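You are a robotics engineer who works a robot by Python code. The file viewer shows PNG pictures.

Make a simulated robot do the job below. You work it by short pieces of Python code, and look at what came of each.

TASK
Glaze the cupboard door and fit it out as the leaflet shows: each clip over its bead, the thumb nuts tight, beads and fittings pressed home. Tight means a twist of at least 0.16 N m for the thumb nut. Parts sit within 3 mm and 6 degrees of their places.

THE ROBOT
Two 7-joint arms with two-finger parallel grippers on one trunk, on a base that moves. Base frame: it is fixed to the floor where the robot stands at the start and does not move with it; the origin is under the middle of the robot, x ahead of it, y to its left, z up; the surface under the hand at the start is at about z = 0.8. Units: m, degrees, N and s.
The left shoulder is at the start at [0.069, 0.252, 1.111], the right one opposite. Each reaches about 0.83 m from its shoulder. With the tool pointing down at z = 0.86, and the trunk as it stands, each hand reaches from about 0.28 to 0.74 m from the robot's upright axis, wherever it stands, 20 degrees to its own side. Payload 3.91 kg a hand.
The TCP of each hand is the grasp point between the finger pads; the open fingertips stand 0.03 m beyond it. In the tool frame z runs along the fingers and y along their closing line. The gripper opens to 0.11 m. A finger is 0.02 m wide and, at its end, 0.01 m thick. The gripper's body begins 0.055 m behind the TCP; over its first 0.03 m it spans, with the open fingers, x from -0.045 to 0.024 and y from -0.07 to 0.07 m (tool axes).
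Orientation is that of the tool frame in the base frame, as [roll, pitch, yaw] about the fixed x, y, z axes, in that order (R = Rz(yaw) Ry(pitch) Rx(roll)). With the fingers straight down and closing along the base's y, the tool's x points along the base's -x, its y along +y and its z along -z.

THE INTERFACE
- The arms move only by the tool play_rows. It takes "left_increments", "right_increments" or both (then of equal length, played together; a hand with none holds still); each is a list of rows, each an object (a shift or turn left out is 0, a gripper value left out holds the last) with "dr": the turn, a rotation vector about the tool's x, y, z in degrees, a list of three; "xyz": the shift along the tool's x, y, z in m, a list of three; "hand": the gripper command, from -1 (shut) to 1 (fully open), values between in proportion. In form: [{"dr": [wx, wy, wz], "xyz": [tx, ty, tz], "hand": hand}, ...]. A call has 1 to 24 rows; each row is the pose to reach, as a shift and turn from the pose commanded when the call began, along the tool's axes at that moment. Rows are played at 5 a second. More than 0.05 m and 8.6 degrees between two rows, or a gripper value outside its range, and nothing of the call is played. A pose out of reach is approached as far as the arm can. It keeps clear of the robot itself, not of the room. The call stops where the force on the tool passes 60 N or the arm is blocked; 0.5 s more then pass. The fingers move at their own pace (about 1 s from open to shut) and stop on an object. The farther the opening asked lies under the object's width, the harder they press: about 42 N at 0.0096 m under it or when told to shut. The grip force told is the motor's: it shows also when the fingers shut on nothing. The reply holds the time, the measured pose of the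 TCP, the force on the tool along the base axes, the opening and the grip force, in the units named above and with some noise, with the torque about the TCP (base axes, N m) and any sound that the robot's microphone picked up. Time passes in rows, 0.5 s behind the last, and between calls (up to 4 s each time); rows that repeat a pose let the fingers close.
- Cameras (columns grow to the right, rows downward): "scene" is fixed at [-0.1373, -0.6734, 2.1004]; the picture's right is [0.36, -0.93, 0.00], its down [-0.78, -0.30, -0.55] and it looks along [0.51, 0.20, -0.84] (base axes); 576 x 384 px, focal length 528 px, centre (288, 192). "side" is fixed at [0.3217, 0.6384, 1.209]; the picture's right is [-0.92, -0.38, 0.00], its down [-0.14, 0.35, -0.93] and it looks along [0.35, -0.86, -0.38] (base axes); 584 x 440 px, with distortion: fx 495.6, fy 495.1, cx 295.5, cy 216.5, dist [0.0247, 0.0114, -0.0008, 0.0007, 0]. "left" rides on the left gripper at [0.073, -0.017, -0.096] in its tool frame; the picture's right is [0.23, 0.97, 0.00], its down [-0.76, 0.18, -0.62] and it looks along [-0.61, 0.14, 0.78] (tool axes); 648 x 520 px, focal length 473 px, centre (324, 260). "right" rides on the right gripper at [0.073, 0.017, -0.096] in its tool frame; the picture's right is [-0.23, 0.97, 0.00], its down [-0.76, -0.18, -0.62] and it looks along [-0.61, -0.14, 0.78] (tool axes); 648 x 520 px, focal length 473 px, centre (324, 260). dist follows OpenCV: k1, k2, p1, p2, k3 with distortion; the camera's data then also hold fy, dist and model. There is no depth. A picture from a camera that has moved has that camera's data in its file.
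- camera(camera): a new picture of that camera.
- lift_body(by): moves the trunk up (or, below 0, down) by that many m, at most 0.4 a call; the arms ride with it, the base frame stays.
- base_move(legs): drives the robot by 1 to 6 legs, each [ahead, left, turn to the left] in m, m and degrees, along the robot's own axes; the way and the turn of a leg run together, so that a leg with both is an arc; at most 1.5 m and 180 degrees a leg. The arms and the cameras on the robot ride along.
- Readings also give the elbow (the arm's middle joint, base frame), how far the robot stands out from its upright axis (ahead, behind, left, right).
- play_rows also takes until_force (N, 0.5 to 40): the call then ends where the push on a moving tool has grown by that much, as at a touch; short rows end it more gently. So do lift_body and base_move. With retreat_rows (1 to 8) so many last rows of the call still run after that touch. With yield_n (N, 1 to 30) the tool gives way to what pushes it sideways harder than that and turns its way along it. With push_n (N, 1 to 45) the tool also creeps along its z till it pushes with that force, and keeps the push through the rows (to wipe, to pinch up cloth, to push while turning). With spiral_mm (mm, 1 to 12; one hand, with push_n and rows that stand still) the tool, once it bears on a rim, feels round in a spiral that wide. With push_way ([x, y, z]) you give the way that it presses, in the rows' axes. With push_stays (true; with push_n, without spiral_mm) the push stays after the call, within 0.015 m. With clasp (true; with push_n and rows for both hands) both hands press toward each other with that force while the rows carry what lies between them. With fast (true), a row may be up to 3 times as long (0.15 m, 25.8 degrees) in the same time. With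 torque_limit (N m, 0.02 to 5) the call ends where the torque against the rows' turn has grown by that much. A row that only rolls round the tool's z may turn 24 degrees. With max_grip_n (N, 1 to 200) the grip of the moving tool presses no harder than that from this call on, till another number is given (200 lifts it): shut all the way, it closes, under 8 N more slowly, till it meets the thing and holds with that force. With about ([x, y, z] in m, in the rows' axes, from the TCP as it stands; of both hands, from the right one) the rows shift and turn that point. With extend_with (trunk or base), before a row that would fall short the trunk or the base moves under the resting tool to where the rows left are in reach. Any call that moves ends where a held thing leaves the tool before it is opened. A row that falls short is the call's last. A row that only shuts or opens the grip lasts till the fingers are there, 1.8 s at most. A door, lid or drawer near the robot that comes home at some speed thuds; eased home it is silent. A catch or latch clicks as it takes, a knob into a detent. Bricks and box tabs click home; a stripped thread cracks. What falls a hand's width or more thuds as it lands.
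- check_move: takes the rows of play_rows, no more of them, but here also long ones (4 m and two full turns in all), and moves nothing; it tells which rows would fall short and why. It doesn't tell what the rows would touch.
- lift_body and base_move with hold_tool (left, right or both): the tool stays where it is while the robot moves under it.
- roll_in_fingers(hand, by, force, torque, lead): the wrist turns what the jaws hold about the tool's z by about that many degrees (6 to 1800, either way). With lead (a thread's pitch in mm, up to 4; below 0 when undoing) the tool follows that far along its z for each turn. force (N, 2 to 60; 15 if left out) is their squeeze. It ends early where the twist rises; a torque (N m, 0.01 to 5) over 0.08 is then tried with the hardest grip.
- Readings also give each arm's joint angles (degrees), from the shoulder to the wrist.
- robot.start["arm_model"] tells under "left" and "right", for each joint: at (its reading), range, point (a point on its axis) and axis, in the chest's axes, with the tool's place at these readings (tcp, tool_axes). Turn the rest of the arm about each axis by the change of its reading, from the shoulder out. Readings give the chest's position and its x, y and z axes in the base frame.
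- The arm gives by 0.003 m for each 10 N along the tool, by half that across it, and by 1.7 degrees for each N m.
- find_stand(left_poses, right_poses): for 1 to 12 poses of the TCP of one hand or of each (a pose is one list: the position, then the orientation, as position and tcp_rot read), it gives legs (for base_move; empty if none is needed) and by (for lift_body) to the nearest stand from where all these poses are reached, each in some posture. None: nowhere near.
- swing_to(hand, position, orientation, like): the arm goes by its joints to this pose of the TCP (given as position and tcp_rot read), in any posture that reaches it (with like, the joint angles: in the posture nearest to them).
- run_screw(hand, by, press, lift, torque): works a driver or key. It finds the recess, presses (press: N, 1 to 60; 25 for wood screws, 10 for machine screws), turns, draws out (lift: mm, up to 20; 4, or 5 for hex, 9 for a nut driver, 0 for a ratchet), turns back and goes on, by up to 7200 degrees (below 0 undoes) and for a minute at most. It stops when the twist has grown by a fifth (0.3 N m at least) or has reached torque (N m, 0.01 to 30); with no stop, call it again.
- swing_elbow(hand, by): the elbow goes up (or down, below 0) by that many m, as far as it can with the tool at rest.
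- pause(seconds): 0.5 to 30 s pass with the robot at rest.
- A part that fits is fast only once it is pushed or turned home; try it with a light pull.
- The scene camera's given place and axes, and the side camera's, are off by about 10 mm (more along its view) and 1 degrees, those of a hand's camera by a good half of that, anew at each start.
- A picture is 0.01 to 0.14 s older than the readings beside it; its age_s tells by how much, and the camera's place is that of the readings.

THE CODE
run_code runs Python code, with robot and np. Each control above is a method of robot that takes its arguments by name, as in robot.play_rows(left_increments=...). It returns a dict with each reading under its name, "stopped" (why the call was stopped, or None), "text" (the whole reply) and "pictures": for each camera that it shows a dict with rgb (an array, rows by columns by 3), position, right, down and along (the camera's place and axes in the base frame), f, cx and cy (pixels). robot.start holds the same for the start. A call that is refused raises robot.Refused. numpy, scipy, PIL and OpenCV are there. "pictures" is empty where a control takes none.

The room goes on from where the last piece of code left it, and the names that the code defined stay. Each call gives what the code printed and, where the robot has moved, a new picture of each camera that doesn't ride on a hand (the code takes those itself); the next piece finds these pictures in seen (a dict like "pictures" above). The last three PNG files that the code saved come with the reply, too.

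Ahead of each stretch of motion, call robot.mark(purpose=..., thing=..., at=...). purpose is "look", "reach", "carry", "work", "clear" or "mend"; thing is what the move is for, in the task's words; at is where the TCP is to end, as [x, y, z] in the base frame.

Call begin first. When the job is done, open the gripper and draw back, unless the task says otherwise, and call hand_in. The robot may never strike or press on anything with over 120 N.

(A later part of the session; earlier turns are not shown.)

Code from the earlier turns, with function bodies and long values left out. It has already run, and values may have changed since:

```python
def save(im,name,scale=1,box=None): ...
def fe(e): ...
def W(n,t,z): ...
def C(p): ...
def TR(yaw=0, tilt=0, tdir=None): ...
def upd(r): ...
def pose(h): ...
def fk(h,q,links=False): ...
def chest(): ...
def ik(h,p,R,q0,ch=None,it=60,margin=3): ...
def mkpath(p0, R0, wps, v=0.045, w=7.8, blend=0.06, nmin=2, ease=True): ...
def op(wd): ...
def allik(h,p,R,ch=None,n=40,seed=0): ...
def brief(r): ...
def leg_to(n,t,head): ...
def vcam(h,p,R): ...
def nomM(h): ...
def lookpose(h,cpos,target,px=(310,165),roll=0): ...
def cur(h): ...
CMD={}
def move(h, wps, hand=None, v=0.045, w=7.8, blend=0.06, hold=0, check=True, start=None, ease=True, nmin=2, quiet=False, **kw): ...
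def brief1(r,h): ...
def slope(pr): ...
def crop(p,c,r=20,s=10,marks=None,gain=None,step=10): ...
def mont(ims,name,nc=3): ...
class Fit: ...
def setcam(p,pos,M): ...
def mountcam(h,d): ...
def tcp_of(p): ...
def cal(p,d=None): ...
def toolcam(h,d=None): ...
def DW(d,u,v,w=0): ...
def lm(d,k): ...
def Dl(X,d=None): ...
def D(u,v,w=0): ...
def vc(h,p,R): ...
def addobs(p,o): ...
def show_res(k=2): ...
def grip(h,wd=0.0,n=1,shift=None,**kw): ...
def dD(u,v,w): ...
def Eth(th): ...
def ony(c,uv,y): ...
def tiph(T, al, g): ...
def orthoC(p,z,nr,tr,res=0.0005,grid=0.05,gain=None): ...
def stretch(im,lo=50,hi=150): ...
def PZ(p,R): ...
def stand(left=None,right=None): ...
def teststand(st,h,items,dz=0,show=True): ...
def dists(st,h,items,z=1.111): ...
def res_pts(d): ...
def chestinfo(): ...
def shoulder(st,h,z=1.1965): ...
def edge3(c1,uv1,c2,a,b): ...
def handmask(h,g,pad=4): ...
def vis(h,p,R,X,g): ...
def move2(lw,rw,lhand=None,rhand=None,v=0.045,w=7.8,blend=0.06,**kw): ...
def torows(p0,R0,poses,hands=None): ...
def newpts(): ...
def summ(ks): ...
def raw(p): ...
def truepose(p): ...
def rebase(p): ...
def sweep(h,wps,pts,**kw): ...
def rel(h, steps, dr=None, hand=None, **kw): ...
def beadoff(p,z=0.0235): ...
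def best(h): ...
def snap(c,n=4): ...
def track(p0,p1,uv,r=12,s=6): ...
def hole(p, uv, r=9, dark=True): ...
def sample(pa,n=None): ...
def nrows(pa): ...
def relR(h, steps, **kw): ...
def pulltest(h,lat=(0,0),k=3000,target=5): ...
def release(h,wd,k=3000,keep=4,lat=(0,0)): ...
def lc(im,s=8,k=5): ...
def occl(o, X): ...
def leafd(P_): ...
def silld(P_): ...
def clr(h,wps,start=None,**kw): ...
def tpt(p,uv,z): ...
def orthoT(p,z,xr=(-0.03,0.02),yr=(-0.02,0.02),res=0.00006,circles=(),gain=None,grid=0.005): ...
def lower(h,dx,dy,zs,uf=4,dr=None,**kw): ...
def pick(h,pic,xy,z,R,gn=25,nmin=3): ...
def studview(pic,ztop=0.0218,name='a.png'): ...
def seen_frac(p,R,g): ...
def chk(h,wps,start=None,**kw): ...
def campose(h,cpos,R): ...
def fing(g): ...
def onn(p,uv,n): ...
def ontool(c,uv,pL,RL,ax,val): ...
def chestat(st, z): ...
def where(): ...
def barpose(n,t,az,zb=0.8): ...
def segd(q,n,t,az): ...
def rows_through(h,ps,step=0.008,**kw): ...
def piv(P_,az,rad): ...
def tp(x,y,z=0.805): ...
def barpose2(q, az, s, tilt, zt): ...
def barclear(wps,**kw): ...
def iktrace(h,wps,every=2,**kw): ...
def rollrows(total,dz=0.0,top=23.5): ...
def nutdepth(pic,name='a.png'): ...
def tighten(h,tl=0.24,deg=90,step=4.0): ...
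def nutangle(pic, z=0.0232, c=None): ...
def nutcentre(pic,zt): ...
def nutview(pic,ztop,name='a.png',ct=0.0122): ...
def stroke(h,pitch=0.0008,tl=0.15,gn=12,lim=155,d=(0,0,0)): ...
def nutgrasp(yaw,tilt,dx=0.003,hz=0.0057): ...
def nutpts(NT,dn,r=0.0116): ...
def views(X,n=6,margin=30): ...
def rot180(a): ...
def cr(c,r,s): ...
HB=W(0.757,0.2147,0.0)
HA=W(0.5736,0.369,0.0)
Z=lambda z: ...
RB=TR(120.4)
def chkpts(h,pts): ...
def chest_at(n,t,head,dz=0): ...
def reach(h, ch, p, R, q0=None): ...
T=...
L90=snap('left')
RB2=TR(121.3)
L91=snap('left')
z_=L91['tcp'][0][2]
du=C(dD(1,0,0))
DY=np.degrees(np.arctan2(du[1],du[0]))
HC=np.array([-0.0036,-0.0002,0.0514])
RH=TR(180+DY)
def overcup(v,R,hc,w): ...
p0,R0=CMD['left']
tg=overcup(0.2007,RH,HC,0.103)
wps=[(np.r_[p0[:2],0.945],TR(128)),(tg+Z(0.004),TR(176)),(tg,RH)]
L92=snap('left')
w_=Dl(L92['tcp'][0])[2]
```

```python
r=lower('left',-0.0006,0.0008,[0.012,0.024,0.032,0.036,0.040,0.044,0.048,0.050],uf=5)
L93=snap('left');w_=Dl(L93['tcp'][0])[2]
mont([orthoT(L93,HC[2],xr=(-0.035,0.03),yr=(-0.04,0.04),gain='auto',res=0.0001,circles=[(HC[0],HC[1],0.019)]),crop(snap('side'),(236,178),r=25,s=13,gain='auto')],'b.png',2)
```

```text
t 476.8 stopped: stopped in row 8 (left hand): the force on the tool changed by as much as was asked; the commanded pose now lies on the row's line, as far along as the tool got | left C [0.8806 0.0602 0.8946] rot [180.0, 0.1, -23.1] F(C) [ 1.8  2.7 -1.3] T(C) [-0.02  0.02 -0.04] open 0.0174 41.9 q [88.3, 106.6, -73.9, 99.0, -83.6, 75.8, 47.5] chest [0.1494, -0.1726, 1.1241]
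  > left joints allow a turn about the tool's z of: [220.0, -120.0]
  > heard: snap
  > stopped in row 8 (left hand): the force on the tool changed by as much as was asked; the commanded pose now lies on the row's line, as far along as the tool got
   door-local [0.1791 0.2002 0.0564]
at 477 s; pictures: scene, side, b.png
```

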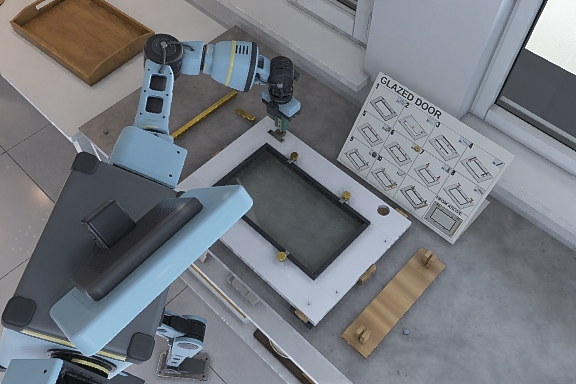

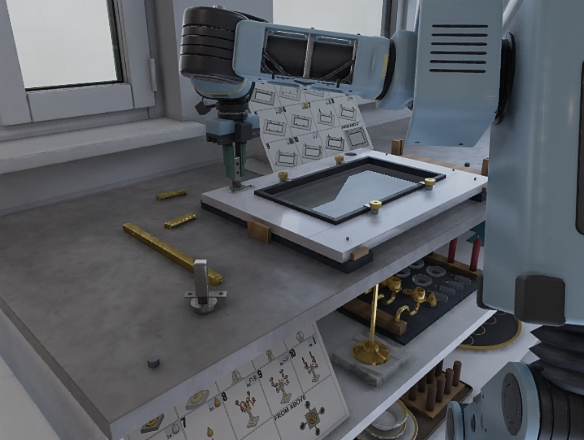

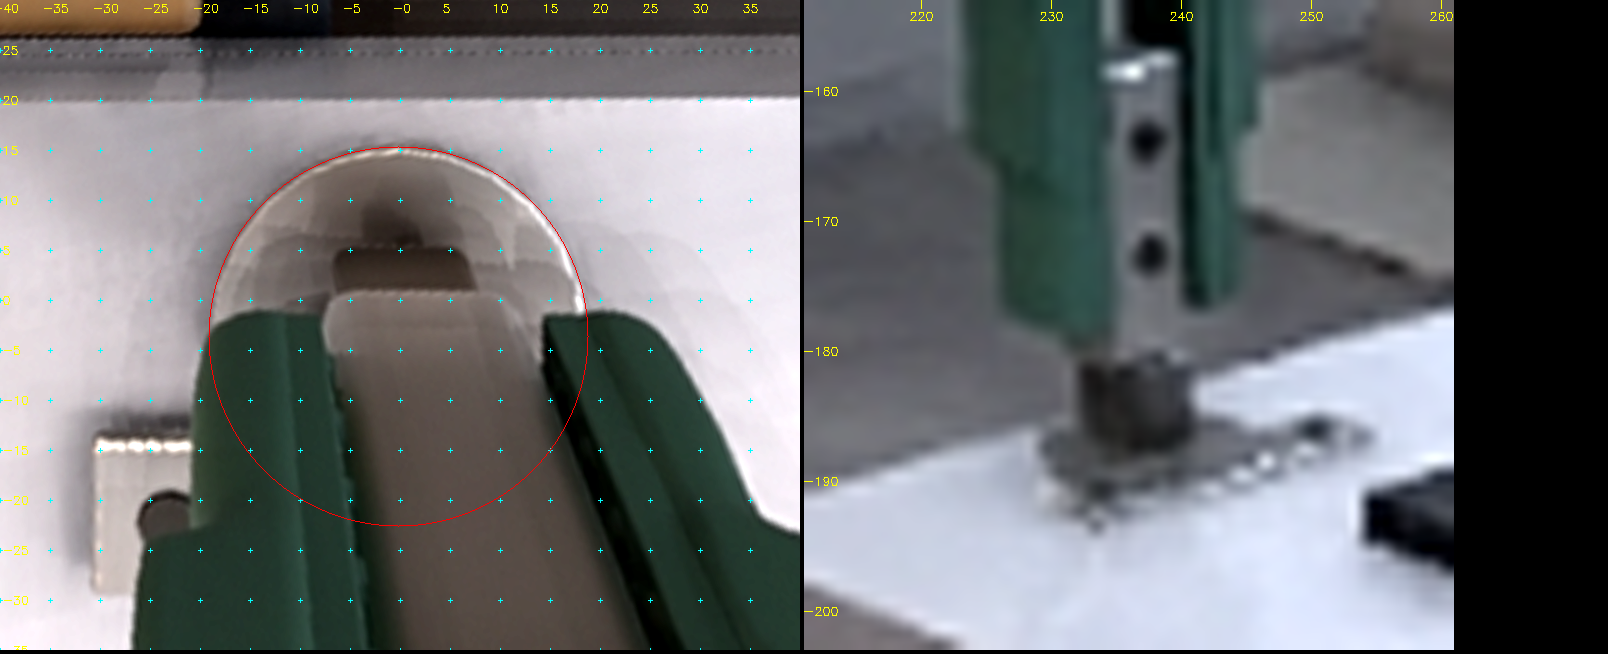

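```python
robot.mark(purpose='work',thing='hinge',at=[float(x) for x in overcup(0.2007,RH,HC,0.054)])
r=rel('left',[(0.0002,0.0003,-0.003),(0.0002,0.0003,-0.006),(0.0002,0.0003,-0.009),(0.0002,0.0003,-0.011),(0.0002,0.0003,-0.011),(0.0002,0.0003,-0.011)])
L94=snap('left');print(Dl(L94['tcp'][0]).round(4))
mont([orthoT(L94,HC[2],xr=(-0.035,0.03),yr=(-0.04,0.04),gain='auto',res=0.0001,circles=[(HC[0],HC[1],0.019)]),crop(snap('side'),(236,178),r=25,s=13,gain='auto')],'b.png',2)
```

```text
t 478.1 stopped: None | left C [0.8806 0.0602 0.8946] rot [180.0, 0.0, -23.1] F(C) [ 5.   4.2 21.2] T(C) [ 0.03  0.42 -0.09] open 0.0174 41.9 q [87.9, 106.4, -73.8, 98.7, -83.6, 75.6, 47.3] chest [0.1478, -0.1735, 1.1252]
  > left joints allow a turn about the tool's z of: [220.0, -120.0]
   door-local [0.1788 0.2007 0.057 ]
[0.1791 0.2002 0.0564]
at 478 s; pictures: scene, side, b.png
```

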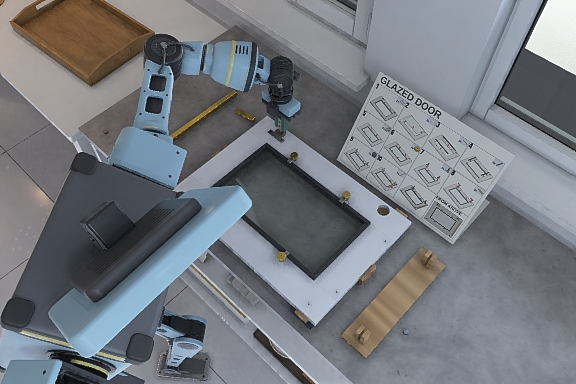

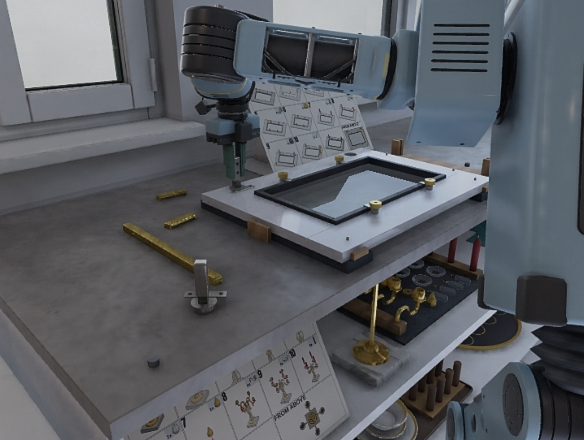

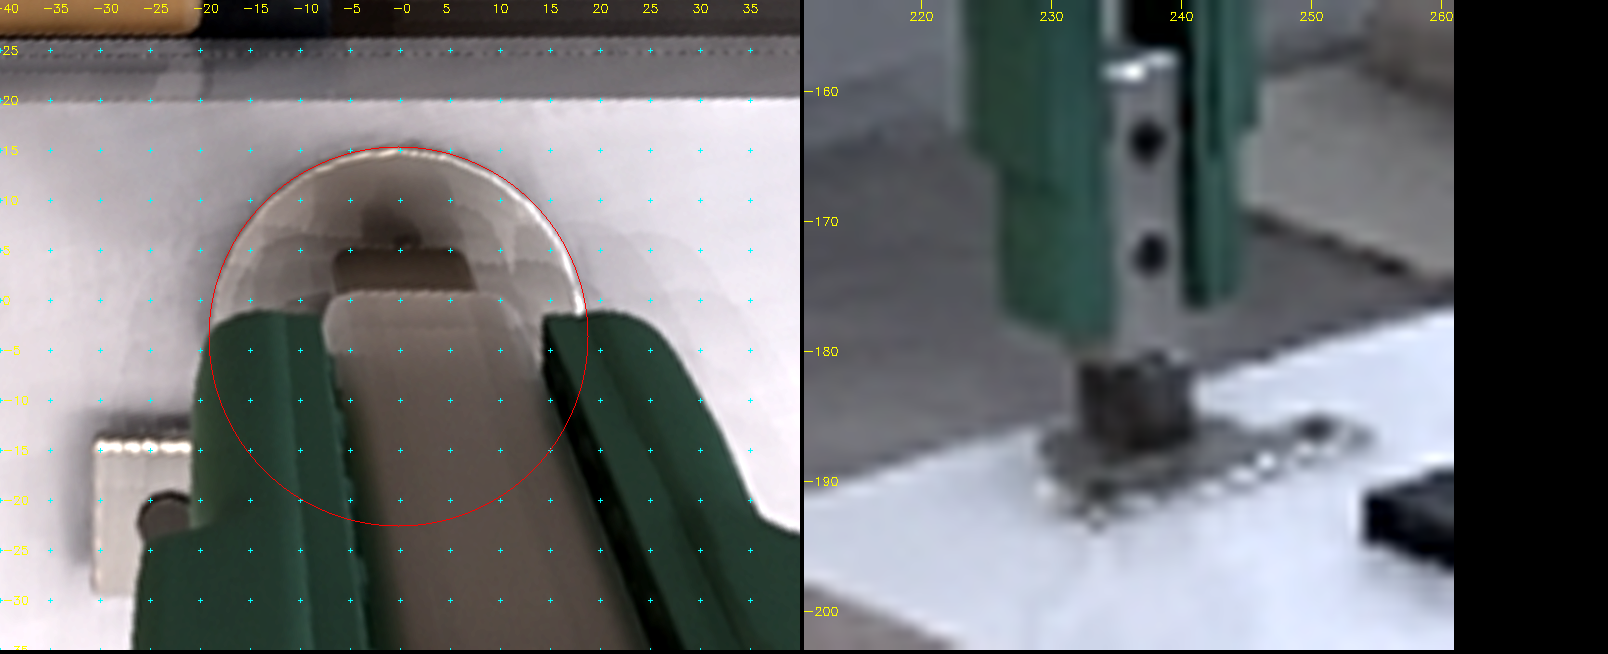

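```python
r=rel('left',[(0.0008,0.0006,-0.003),(0.0012,0.0009,-0.006),(0.0012,0.0009,-0.006),(0.0012,0.0009,-0.006)])
L95=snap('left');print(Dl(L95['tcp'][0]).round(4))
a=orthoT(L93,HC[2],xr=(-0.035,0.03),yr=(-0.04,0.04),gain='auto',res=0.0001);b=orthoT(L95,HC[2],xr=(-0.035,0.03),yr=(-0.04,0.04),gain='auto',res=0.0001)
mont([a,b],'b.png',2)
```

```text
t 479.0 stopped: None | left C [0.8806 0.0602 0.8945] rot [179.9, -0.2, -23.2] F(C) [ 0.3  2.  33.7] T(C) [ 0.14  0.26 -0.13] open 0.0174 42.1 q [87.7, 106.4, -73.9, 98.4, -83.5, 75.2, 47.0] chest [0.1462, -0.1727, 1.1246]
  > left joints allow a turn about the tool's z of: [220.0, -120.0]
   door-local [0.1788 0.2007 0.0569]
[0.1789 0.2005 0.0555]
at 479 s; pictures: scene, side, b.png
```

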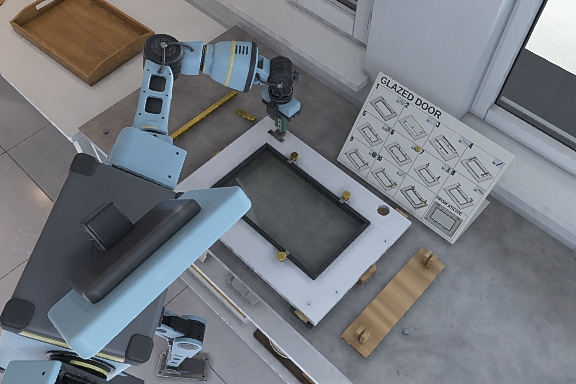

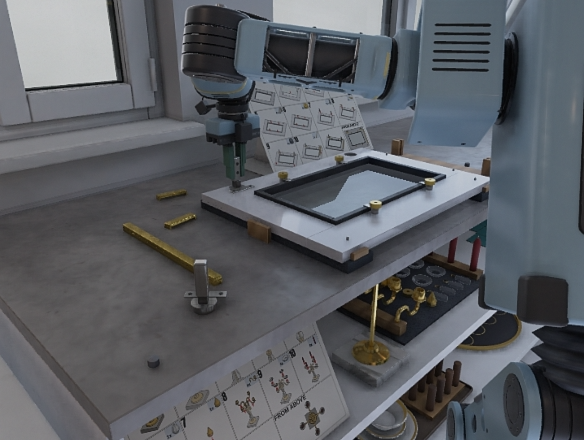

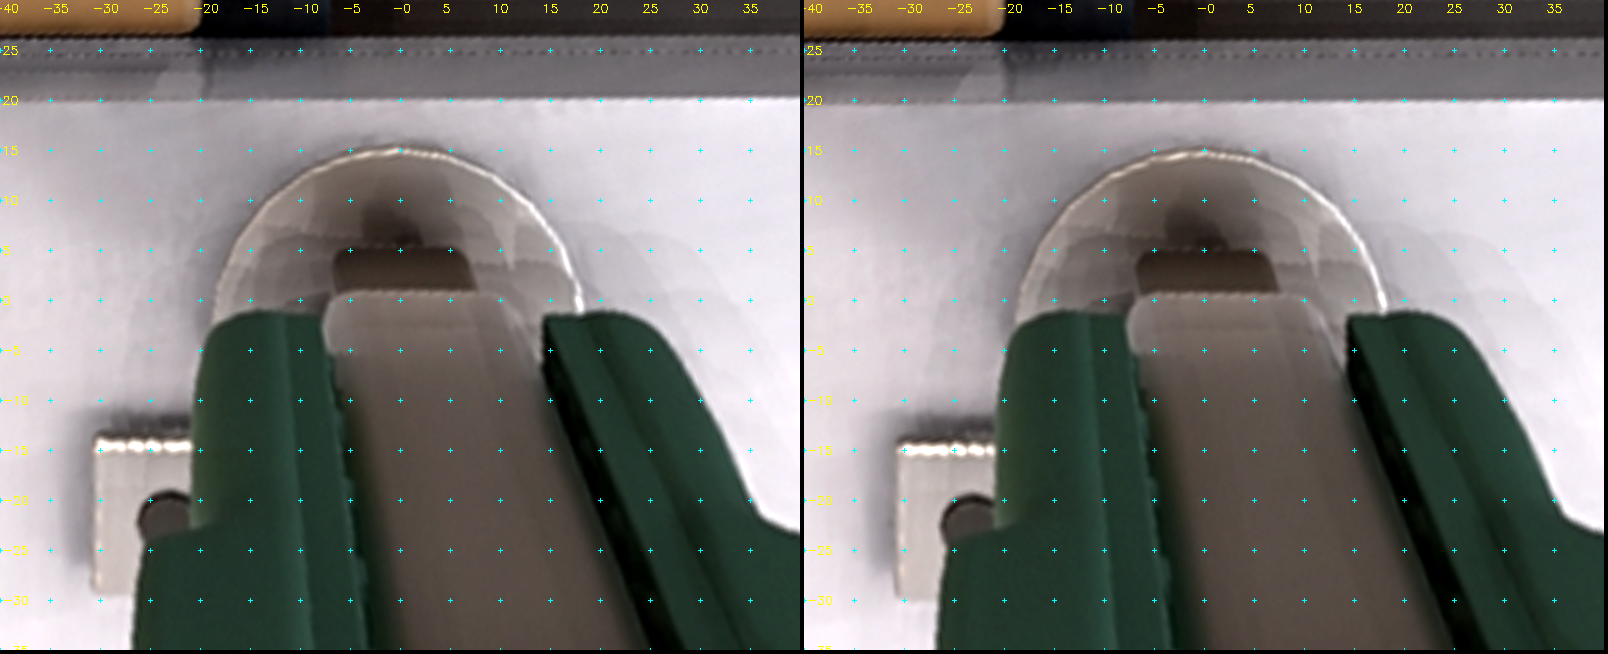

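```python
robot.mark(purpose='clear',thing='hinge',at=[float(x) for x in overcup(0.2007,RH,HC,0.125)])
r=rel('left',[(-0.0005,-0.0004,0.008),(-0.0011,-0.0008,0.0145),(-0.0011,-0.0008,0.0145),(-0.0011,-0.0008,0.0145)],hand=[None,None,None,0.040])
assert 'pop' not in r['text']
p0,R0=CMD['left'];r=move('left',[(p0+Z(0.07),R0)],hold=0)
L96=snap('left');w_=Dl(L96['tcp'][0])[2];print(Dl(L96['tcp'][0]).round(4))
save(orthoC(L96,D(0,0,0.004)[2],(0.83,0.91),(0.015,0.105),res=0.0001,grid=0.01),'a.png')
```

```text
t 480.1 stopped: None | left C [0.8794 0.0578 0.8932] rot [179.9, -0.2, -23.3] F(C) [-1.4 -0.6  0.4] T(C) [ 0.01 -0.01  0.  ] open 0.0403 0.1 q [87.5, 106.8, -73.6, 99.3, -83.6, 75.1, 47.6] chest [0.148, -0.1733, 1.1242]
  > left joints allow a turn about the tool's z of: [220.0, -120.0]
   door-local [0.1777 0.1982 0.0556]
t 481.2 stopped: None | left C [0.8791 0.0598 0.9618] rot [179.9, -0.2, -23.2] F(C) [-0.1 -0.   0.3] T(C) [0.03 0.01 0.01] open 0.0403 0.0 q [90.6, 108.2, -64.6, 99.2, -82.0, 87.0, 47.4] chest [0.1481, -0.1733, 1.1237]
  > left joints allow a turn about the tool's z of: [220.0, -120.0]
[0.1778 0.1997 0.1244]
at 481 s; pictures: scene, side, a.png
```

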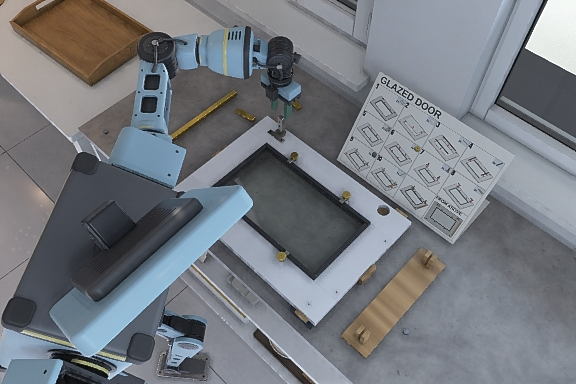

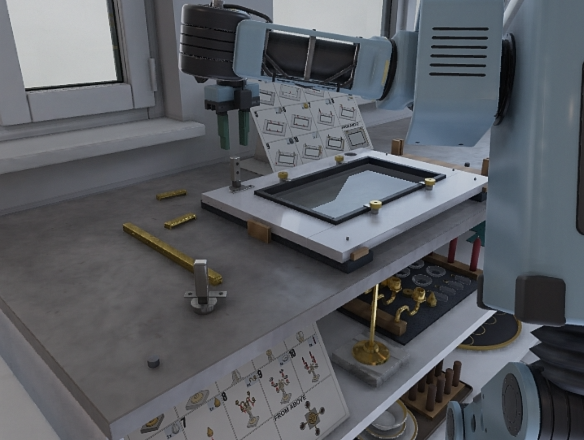

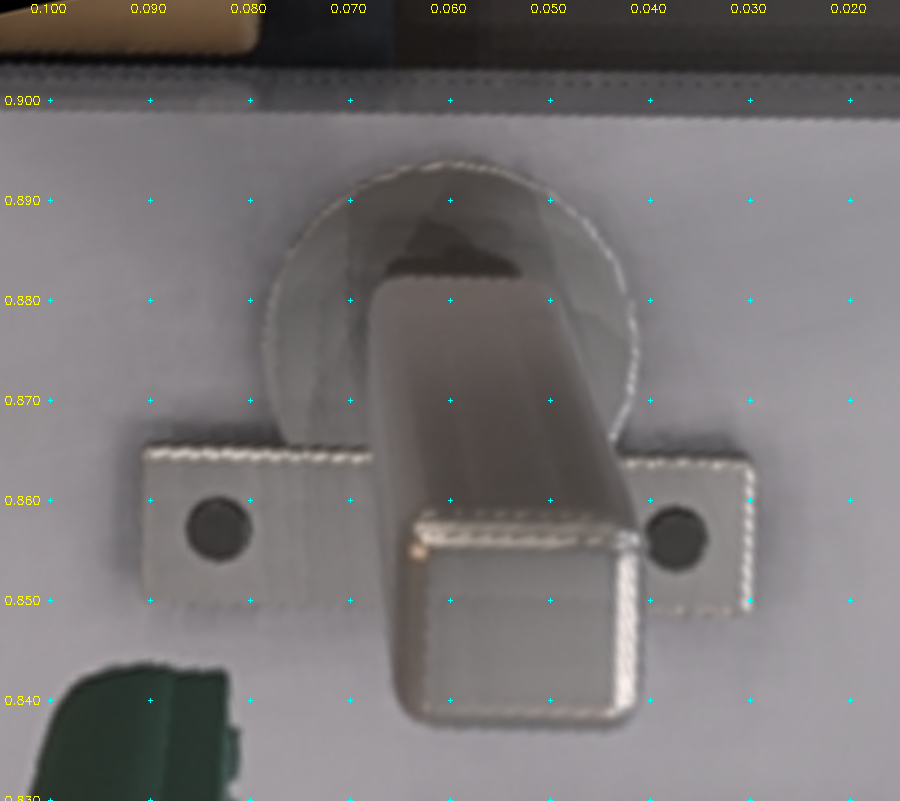

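```python
FLANGE={'L':W(0.8568,0.0602,0)}
ch=chest_at(0.177,-0.062,-27);print([(nm,reach('left',ch,p,R)) for nm,p,R in T[:2]])
robot.mark(purpose='reach',thing='hinge',at=[float(x) for x in HA+Z(0.866)])
lg=leg_to(0.177,-0.062,-27);print(lg)
r=robot.base_move(legs=[lg]);brief(r);CMD.clear();CMD['left']=best('left');CMD['right']=best('right');where()
```

```text
[('A', [92.0, 132.0, -92.0, 129.0, -90.0, 62.0, -27.0]), ('A+', [94.0, 137.0, -79.0, 130.0, -80.0, 74.0, -31.0])]
[0.0004236884135690048, -0.00015872166483525395, 28.10000000000001]
t 483.1 stopped: None
  left C [0.7389 0.3777 0.9619] rot [179.9, -0.3, 5.3] F [0.6, -0.4, -0.4] T [0.0, -0.03, 0.03] open 0.0403 0.0 q [90.6, 108.1, -64.6, 99.2, -82.0, 87.0, 47.4]
  right C [ 0.4637 -0.5416  0.9826] rot [180.0, 0.2, 115.5] F [0.7, 0.6, -0.3] T [-0.01, 0.01, 0.02] open 0.0406 0.0 q [147.1, 56.9, -115.9, 111.2, -76.5, 83.3, -115.1]
base [ 0.176 -0.058] -27.0 {'left': array([0.349, 0.133, 1.115]), 'right': array([ 0.123, -0.317,  1.115])} elbows [0.44 0.45 1.16] [ 0.17 -0.64  1.2 ]
at 483 s; pictures: scene, side
```

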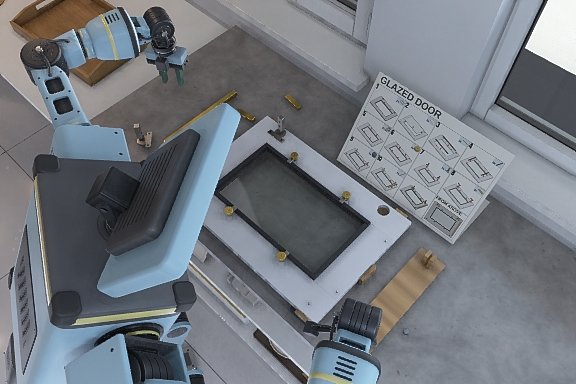

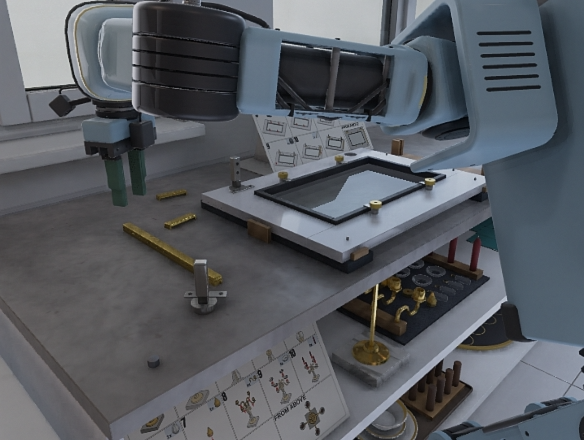

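```python
L97=snap('left');R97=snap('right');mont([L97['rgb'],R97['rgb']],'c.png',2)
RA=TR(128.7);wps=[(HA+Z(0.940),TR(133)),(HA+Z(0.925),RA)];chk('left',wps)
r=move('left',wps,hold=1)
L98=snap('left');save(L98['rgb'],'a.png');z_=L98['tcp'][0][2];print(C(L98['tcp'][0]),C(CMD['left'][0]))
mont([orthoT(L98,z_-0.878,xr=(-0.025,0.04),yr=(-0.04,0.04),gain='auto',res=0.0001),orthoT(L98,z_-0.8125,xr=(-0.025,0.04),yr=(-0.04,0.04),gain='auto',res=0.0001)],'b.png',2)
```

```text
left 13 rows: every row is in reach
t 485.9 stopped: None | left C [0.5744 0.3711 0.9259] rot [179.8, 0.1, -74.3] F(C) [ 0.   0.4 -0.2] T(C) [ 0.01  0.   -0.01] open 0.0403 0.1 q [98.5, 134.6, -83.2, 129.9, -83.9, 75.3, -29.6] chest [0.1714, -0.1628, 1.1256]
  > left joints allow a turn about the tool's z of: [140.0, -200.0]
[0.5742 0.3706 0.9259] [0.5736 0.369  0.925 ]
at 486 s; pictures: scene, side, c.png, a.png, b.png
```

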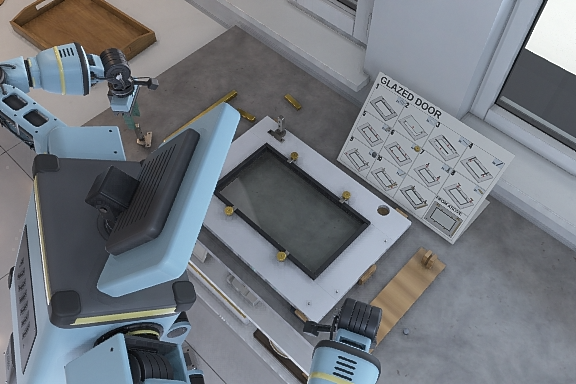

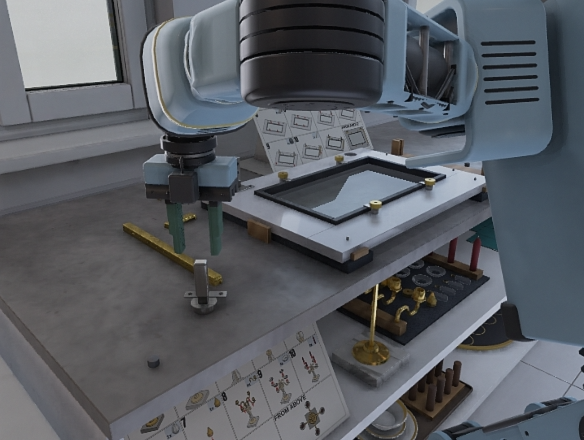

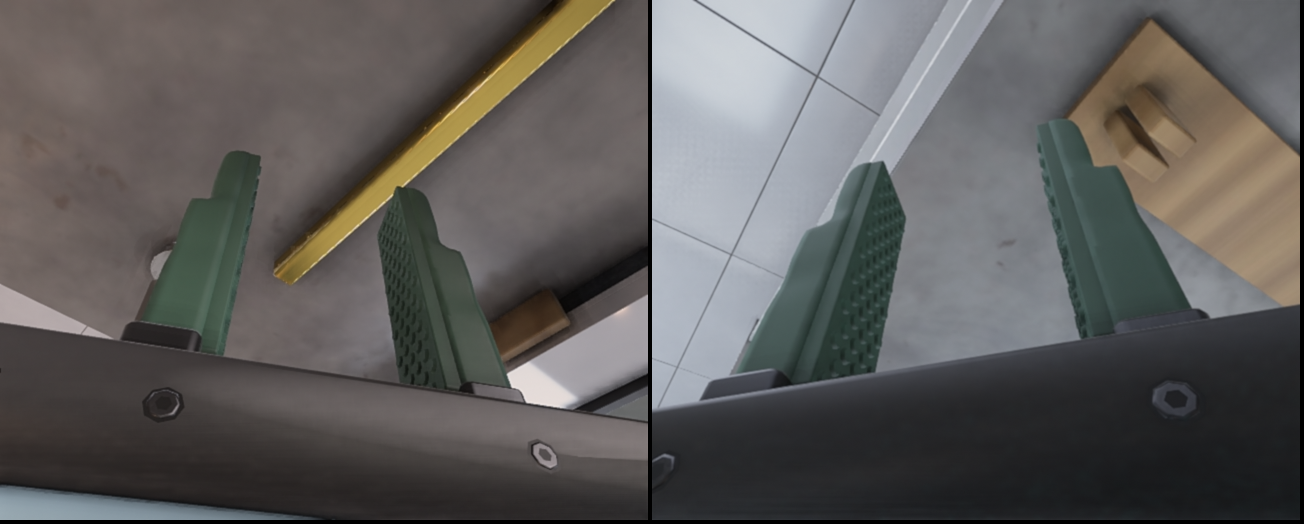

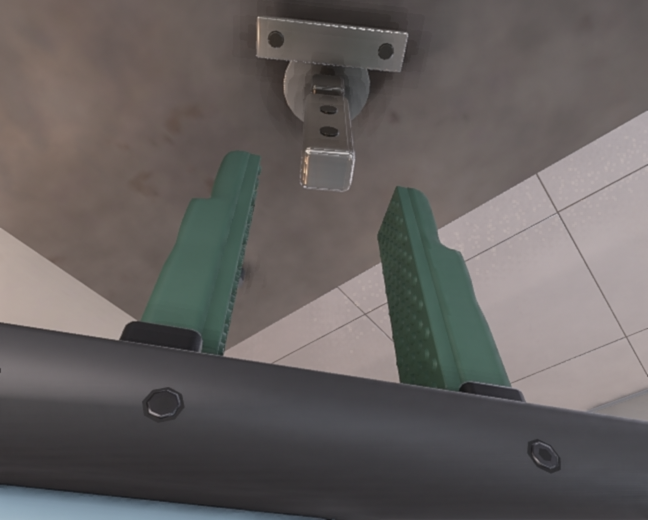

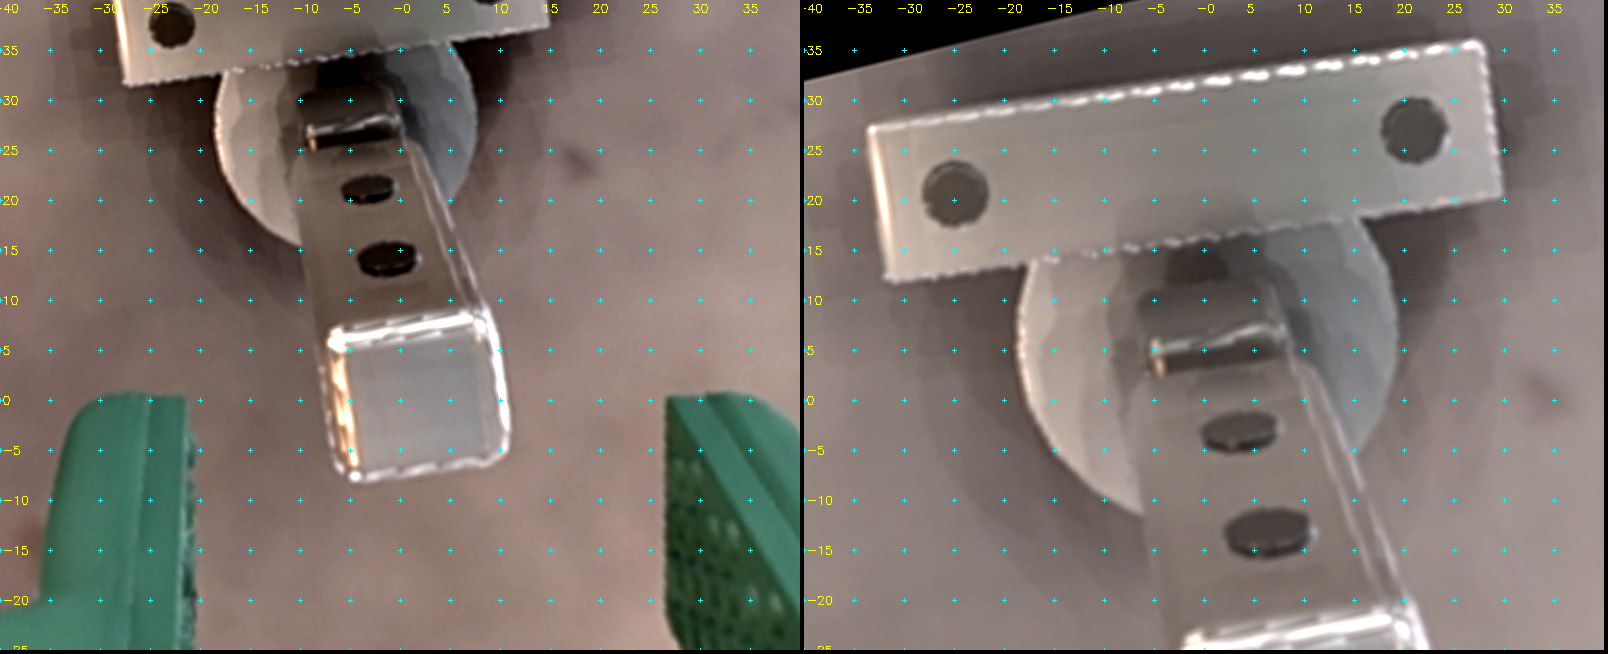

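```python
RA2=TR(136.5)
r=pick('left',L98,(0.0025,0.0008),0.866,RA2,gn=42,nmin=4)
L99=snap('left');z_=L99['tcp'][0][2];print(C(L99['tcp'][0]),C(CMD['left'][0]));save(L99['rgb'],'a.png')
mont([orthoT(L99,z_-0.8125,xr=(-0.02,0.045),yr=(-0.04,0.04),gain='auto',res=0.0001,circles=[(0.004,0,0.019)])],'b.png',1)
```

```text
t 487.1 stopped: None | left C [0.575  0.3686 0.8661] rot [179.7, 0.1, -66.4] F(C) [0.  0.  0.3] T(C) [ 0.01 -0.02 -0.02] open 0.0403 0.2 q [98.7, 130.6, -94.4, 128.7, -91.8, 66.9, -19.1] chest [0.1713, -0.1628, 1.1256]
  > left joints allow a turn about the tool's z of: [150.0, -190.0]
t 487.9 stopped: None | left C [0.5748 0.3685 0.8661] rot [179.7, 0.1, -66.4] F(C) [-1.   0.1 -0.6] T(C) [-0.01 -0.    0.  ] open 0.0174 41.9 q [98.7, 130.6, -94.4, 128.8, -91.8, 66.9, -19.1] chest [0.1713, -0.1628, 1.1256]
  > left joints allow a turn about the tool's z of: [150.0, -190.0]
[0.5747 0.3689 0.8664] [0.5751 0.3681 0.866 ]
at 488 s; pictures: scene, side, a.png, b.png
```

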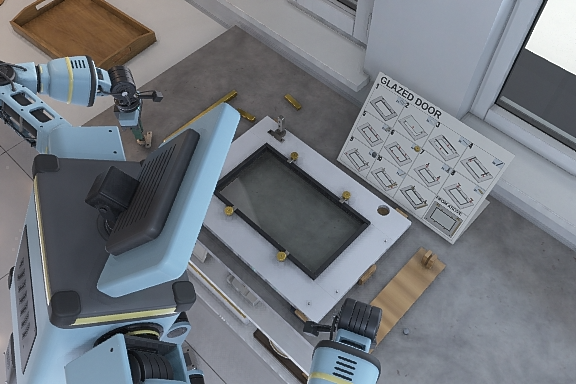

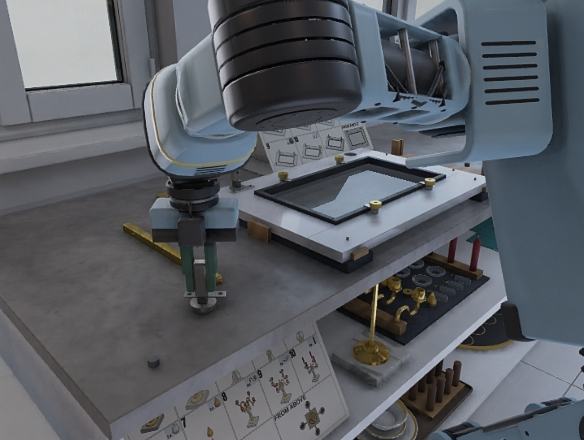

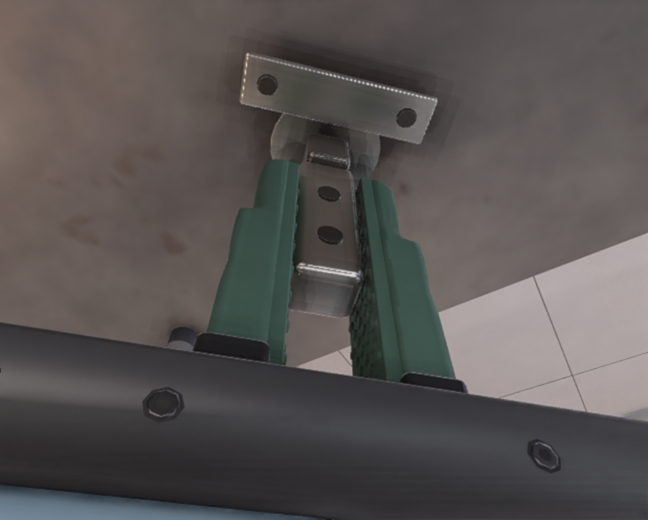

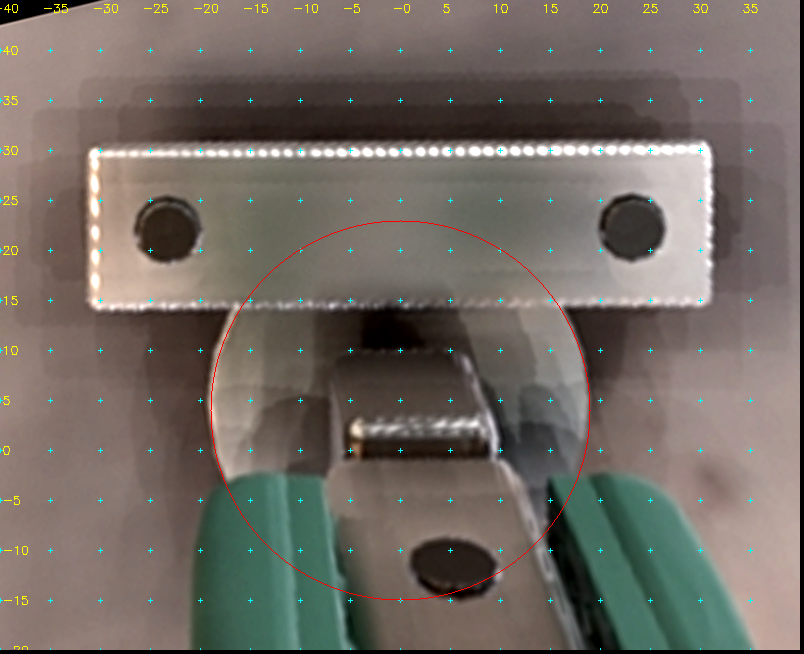

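```python
HC2=np.array([0.0043,-0.0001,0.0539]);RH2=TR(DY-0.2)
robot.mark(purpose='carry',thing='hinge',at=[float(x) for x in overcup(-0.2007,RH2,HC2,0.057)])
p0,R0=CMD['left'];r=move('left',[(p0+Z(0.05),R0),(W(0.64,0.33,0.975),TR(105))])
lg=leg_to(0.177,-0.075,-55);print(lg)
r=robot.base_move(legs=[lg]);brief(r);CMD.clear();CMD['left']=best('left');CMD['right']=best('right');where()
tg=overcup(-0.2007,RH2,HC2,0.135)
wps=[(W(0.80,-0.12,0.985),TR(38)),(tg+Z(0.004),TR(3)),(tg,RH2)];clr('left',wps);chk('left',wps);sweep('left',wps,[(0,0,0.066)])
```

```text
t 489.8 stopped: None | left C [0.6402 0.3315 0.9755] rot [179.7, 0.0, -97.8] F(C) [ 0.5 -0.7 -0.4] T(C) [-0.   -0.02  0.02] open 0.0174 41.6 q [99.3, 121.2, -69.9, 123.9, -79.8, 87.5, -44.0] chest [0.1715, -0.1615, 1.1266]
  > left joints allow a turn about the tool's z of: [130.0, -220.0]
[0.011806847153488363, -0.012219155354550265, -28.0]
t 491.6 stopped: None
  left C [0.7685 0.0586 0.9765] rot [179.8, 0.1, -125.0] F [1.3, 0.6, -1.1] T [0.02, 0.0, -0.03] open 0.0174 41.9 q [99.2, 121.2, -69.8, 123.9, -79.8, 87.6, -44.0]
  right C [ 0.2139 -0.6366  0.9819] rot [180.0, 0.0, 88.4] F [-0.4, 0.1, -0.1] T [0.02, -0.03, 0.0] open 0.0406 0.0 q [146.8, 56.9, -116.0, 111.2, -76.6, 83.0, -115.1]
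base [ 0.179 -0.078] -53.9 {'left': array([0.421, 0.016, 1.116]), 'right': array([ 0.014, -0.281,  1.116])} elbows [0.58 0.3  1.17] [-0.09 -0.59  1.2 ]
min leaflet (np.float64(2.77), 0.124) min sill/wall (np.float64(1.99), 0.235) rows 13
left 13 rows: every row is in reach
0.11 [[0.772, 0.039, 0.911]]
0.31 [[0.778, 0.005, 0.913]]
0.5 [[0.784, -0.03, 0.915]]
0.69 [[0.79, -0.064, 0.916]]
0.88 [[0.797, -0.1, 0.918]]
1.09 [[0.808, -0.14, 0.918]]
1.28 [[0.822, -0.182, 0.917]]
1.47 [[0.837, -0.223, 0.915]]
1.66 [[0.852, -0.265, 0.913]]
1.85 [[0.867, -0.306, 0.911]]
1.99 [[0.877, -0.335, 0.91]]
2.77 [[0.879, -0.341, 0.907]]
3.0 [[0.879, -0.341, 0.907]]
at 492 s; pictures: scene, side
```

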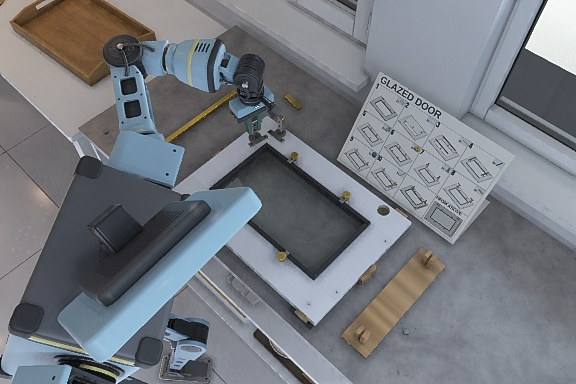

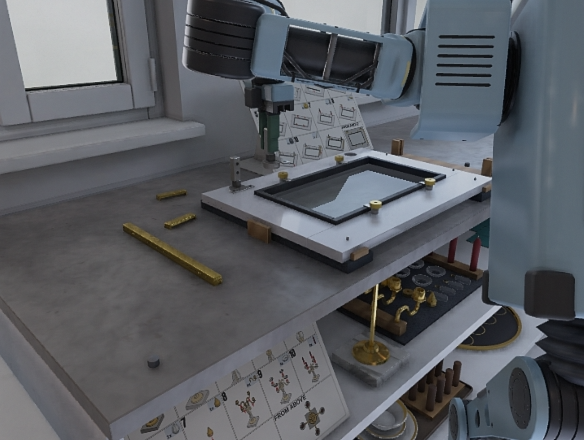

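```python
r=move('left',wps,hold=1)
L100=snap('left');w_=Dl(L100['tcp'][0])[2];print(Dl(L100['tcp'][0]).round(4),Dl(CMD['left'][0]).round(4));save(L100['rgb'],'a.png');where()
mont([orthoT(L100,w_-0.001,xr=(-0.03,0.035),yr=(-0.035,0.035),gain='auto',res=0.0001,circles=[(HC2[0],HC2[1],0.0183)]),orthoT(L100,HC2[2],xr=(-0.02,0.045),yr=(-0.04,0.04),gain='auto',res=0.0001,circles=[(HC2[0],HC2[1],0.019)])],'b.png',2)
```

```text
t 494.8 stopped: None | left C [ 0.879  -0.3436  0.973 ] rot [179.9, 0.0, 157.0] F(C) [ 0.2 -0.7 -1.2] T(C) [-0.01 -0.02  0.01] open 0.0174 41.8 q [110.8, 42.3, -64.4, 59.9, -105.6, 104.6, -112.1] chest [0.1446, -0.1893, 1.1255]
  > left joints allow a turn about the tool's z of: [60.0, -290.0]
[ 0.1776 -0.2029  0.1352] [ 0.1783 -0.2006  0.135 ]
base [ 0.179 -0.078] -54.0 {'left': array([0.421, 0.016, 1.116]), 'right': array([ 0.014, -0.281,  1.116])} elbows [ 0.74 -0.07  1.1 ] [-0.09 -0.59  1.2 ]
at 495 s; pictures: scene, side, a.png, b.png
```

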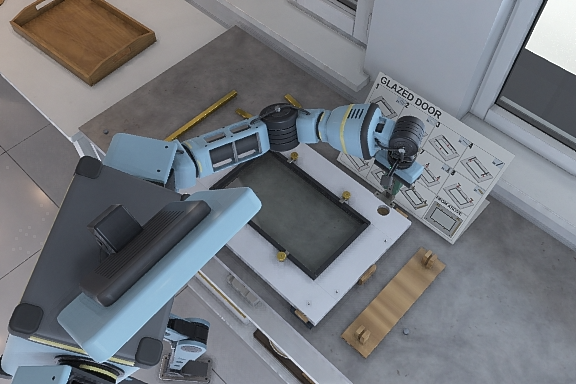

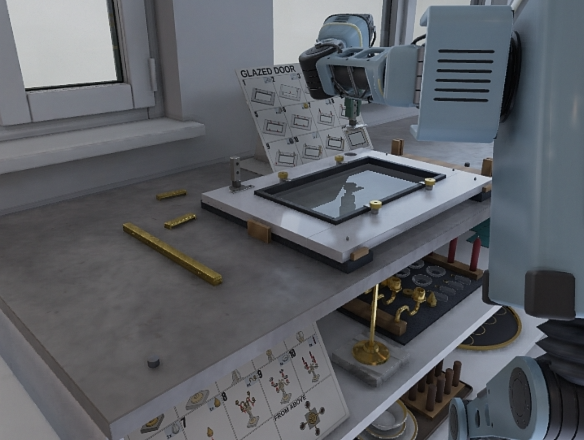

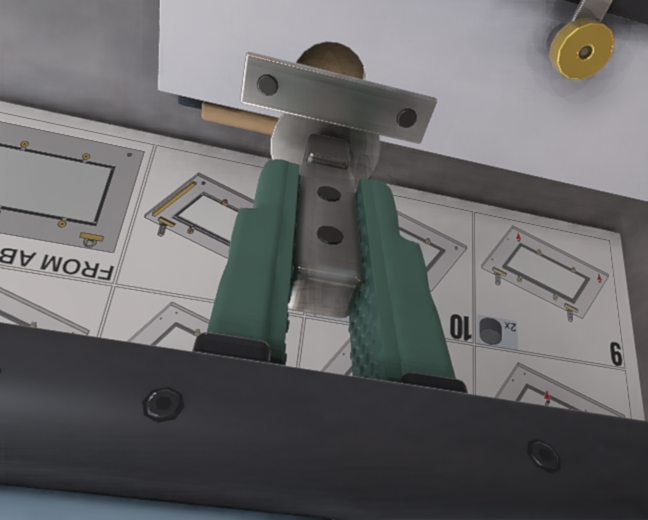

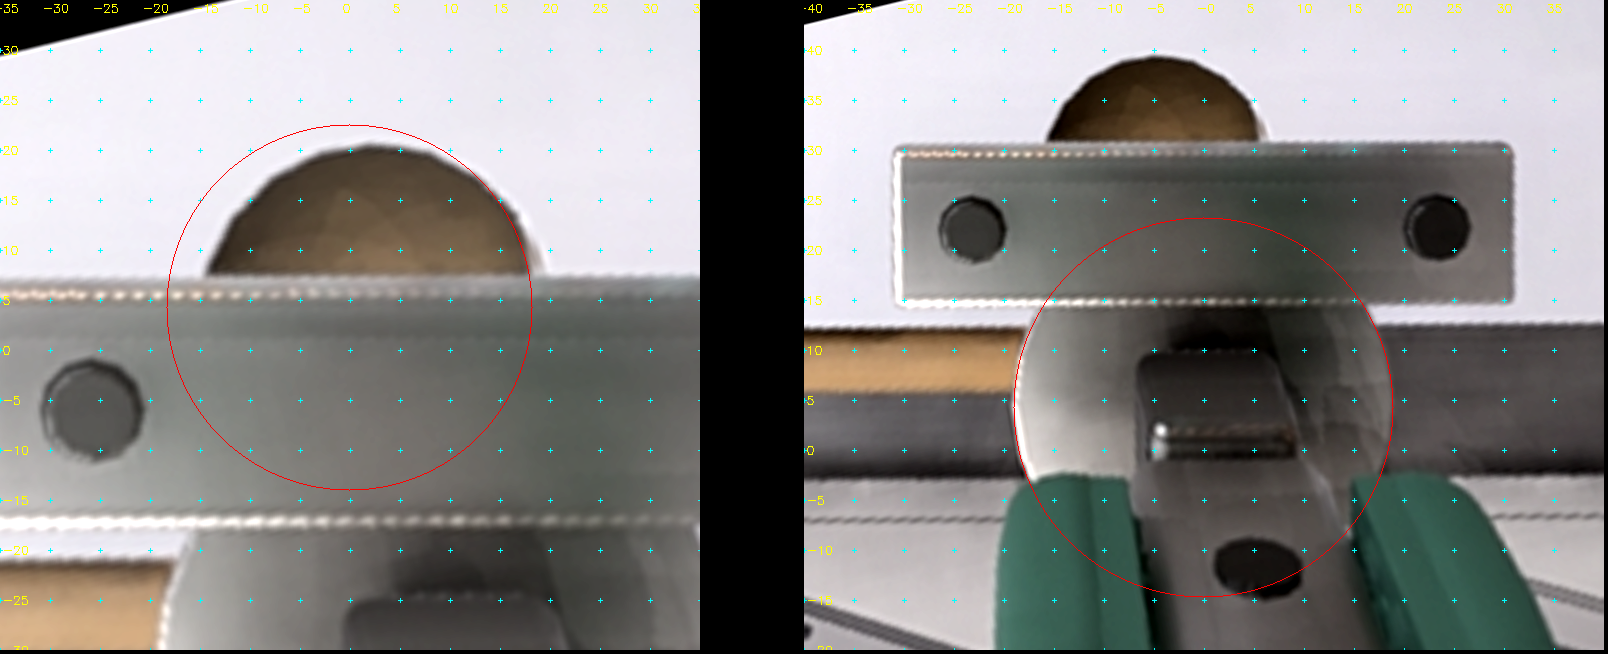

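```python
p1,R1=L100['tcp'];holeW=p1+R1@np.array([0.0026,0.0023,w_-0.001]);print('hole',Dl(holeW).round(4))
tg=holeW-RH2@np.array([0.0045,-0.0001,0]);tg[2]=D(0,0,0.0725)[2]
r=move('left',[(tg+dD(0,-0.0006,0),RH2)],hold=1)
L101=snap('left');p1,R1=L101['tcp'];e=R1.T@(holeW-p1)-np.array([0.0045,-0.0001,0]);print(Dl(p1).round(4),Dl(CMD['left'][0]).round(4),'err tool',e.round(4))
w_=Dl(p1)[2];save(L101['rgb'],'a.png')
mont([orthoT(L101,w_-0.001,xr=(-0.035,0.045),yr=(-0.09,0.11),gain='auto',res=0.00015,circles=[(HC2[0],HC2[1],0.0183)],grid=0.01)],'b.png',1)
```

```text
hole [ 0.175  -0.2002  0.001 ]
t 495.8 stopped: None | left C [ 0.8791 -0.3422  0.9092] rot [179.9, 0.0, 157.1] F(C) [ 0.6 -0.7 -0.1] T(C) [-0.03 -0.05 -0.02] open 0.0174 42.2 q [104.6, 42.9, -65.4, 60.5, -106.4, 98.0, -112.1] chest [0.1446, -0.1893, 1.1255]
  > left joints allow a turn about the tool's z of: [60.0, -290.0]
[ 0.1779 -0.2019  0.0714] [ 0.1795 -0.2008  0.0725] err tool [-0.0016  0.0016  0.0704]
at 496 s; pictures: scene, side, a.png, b.png
```

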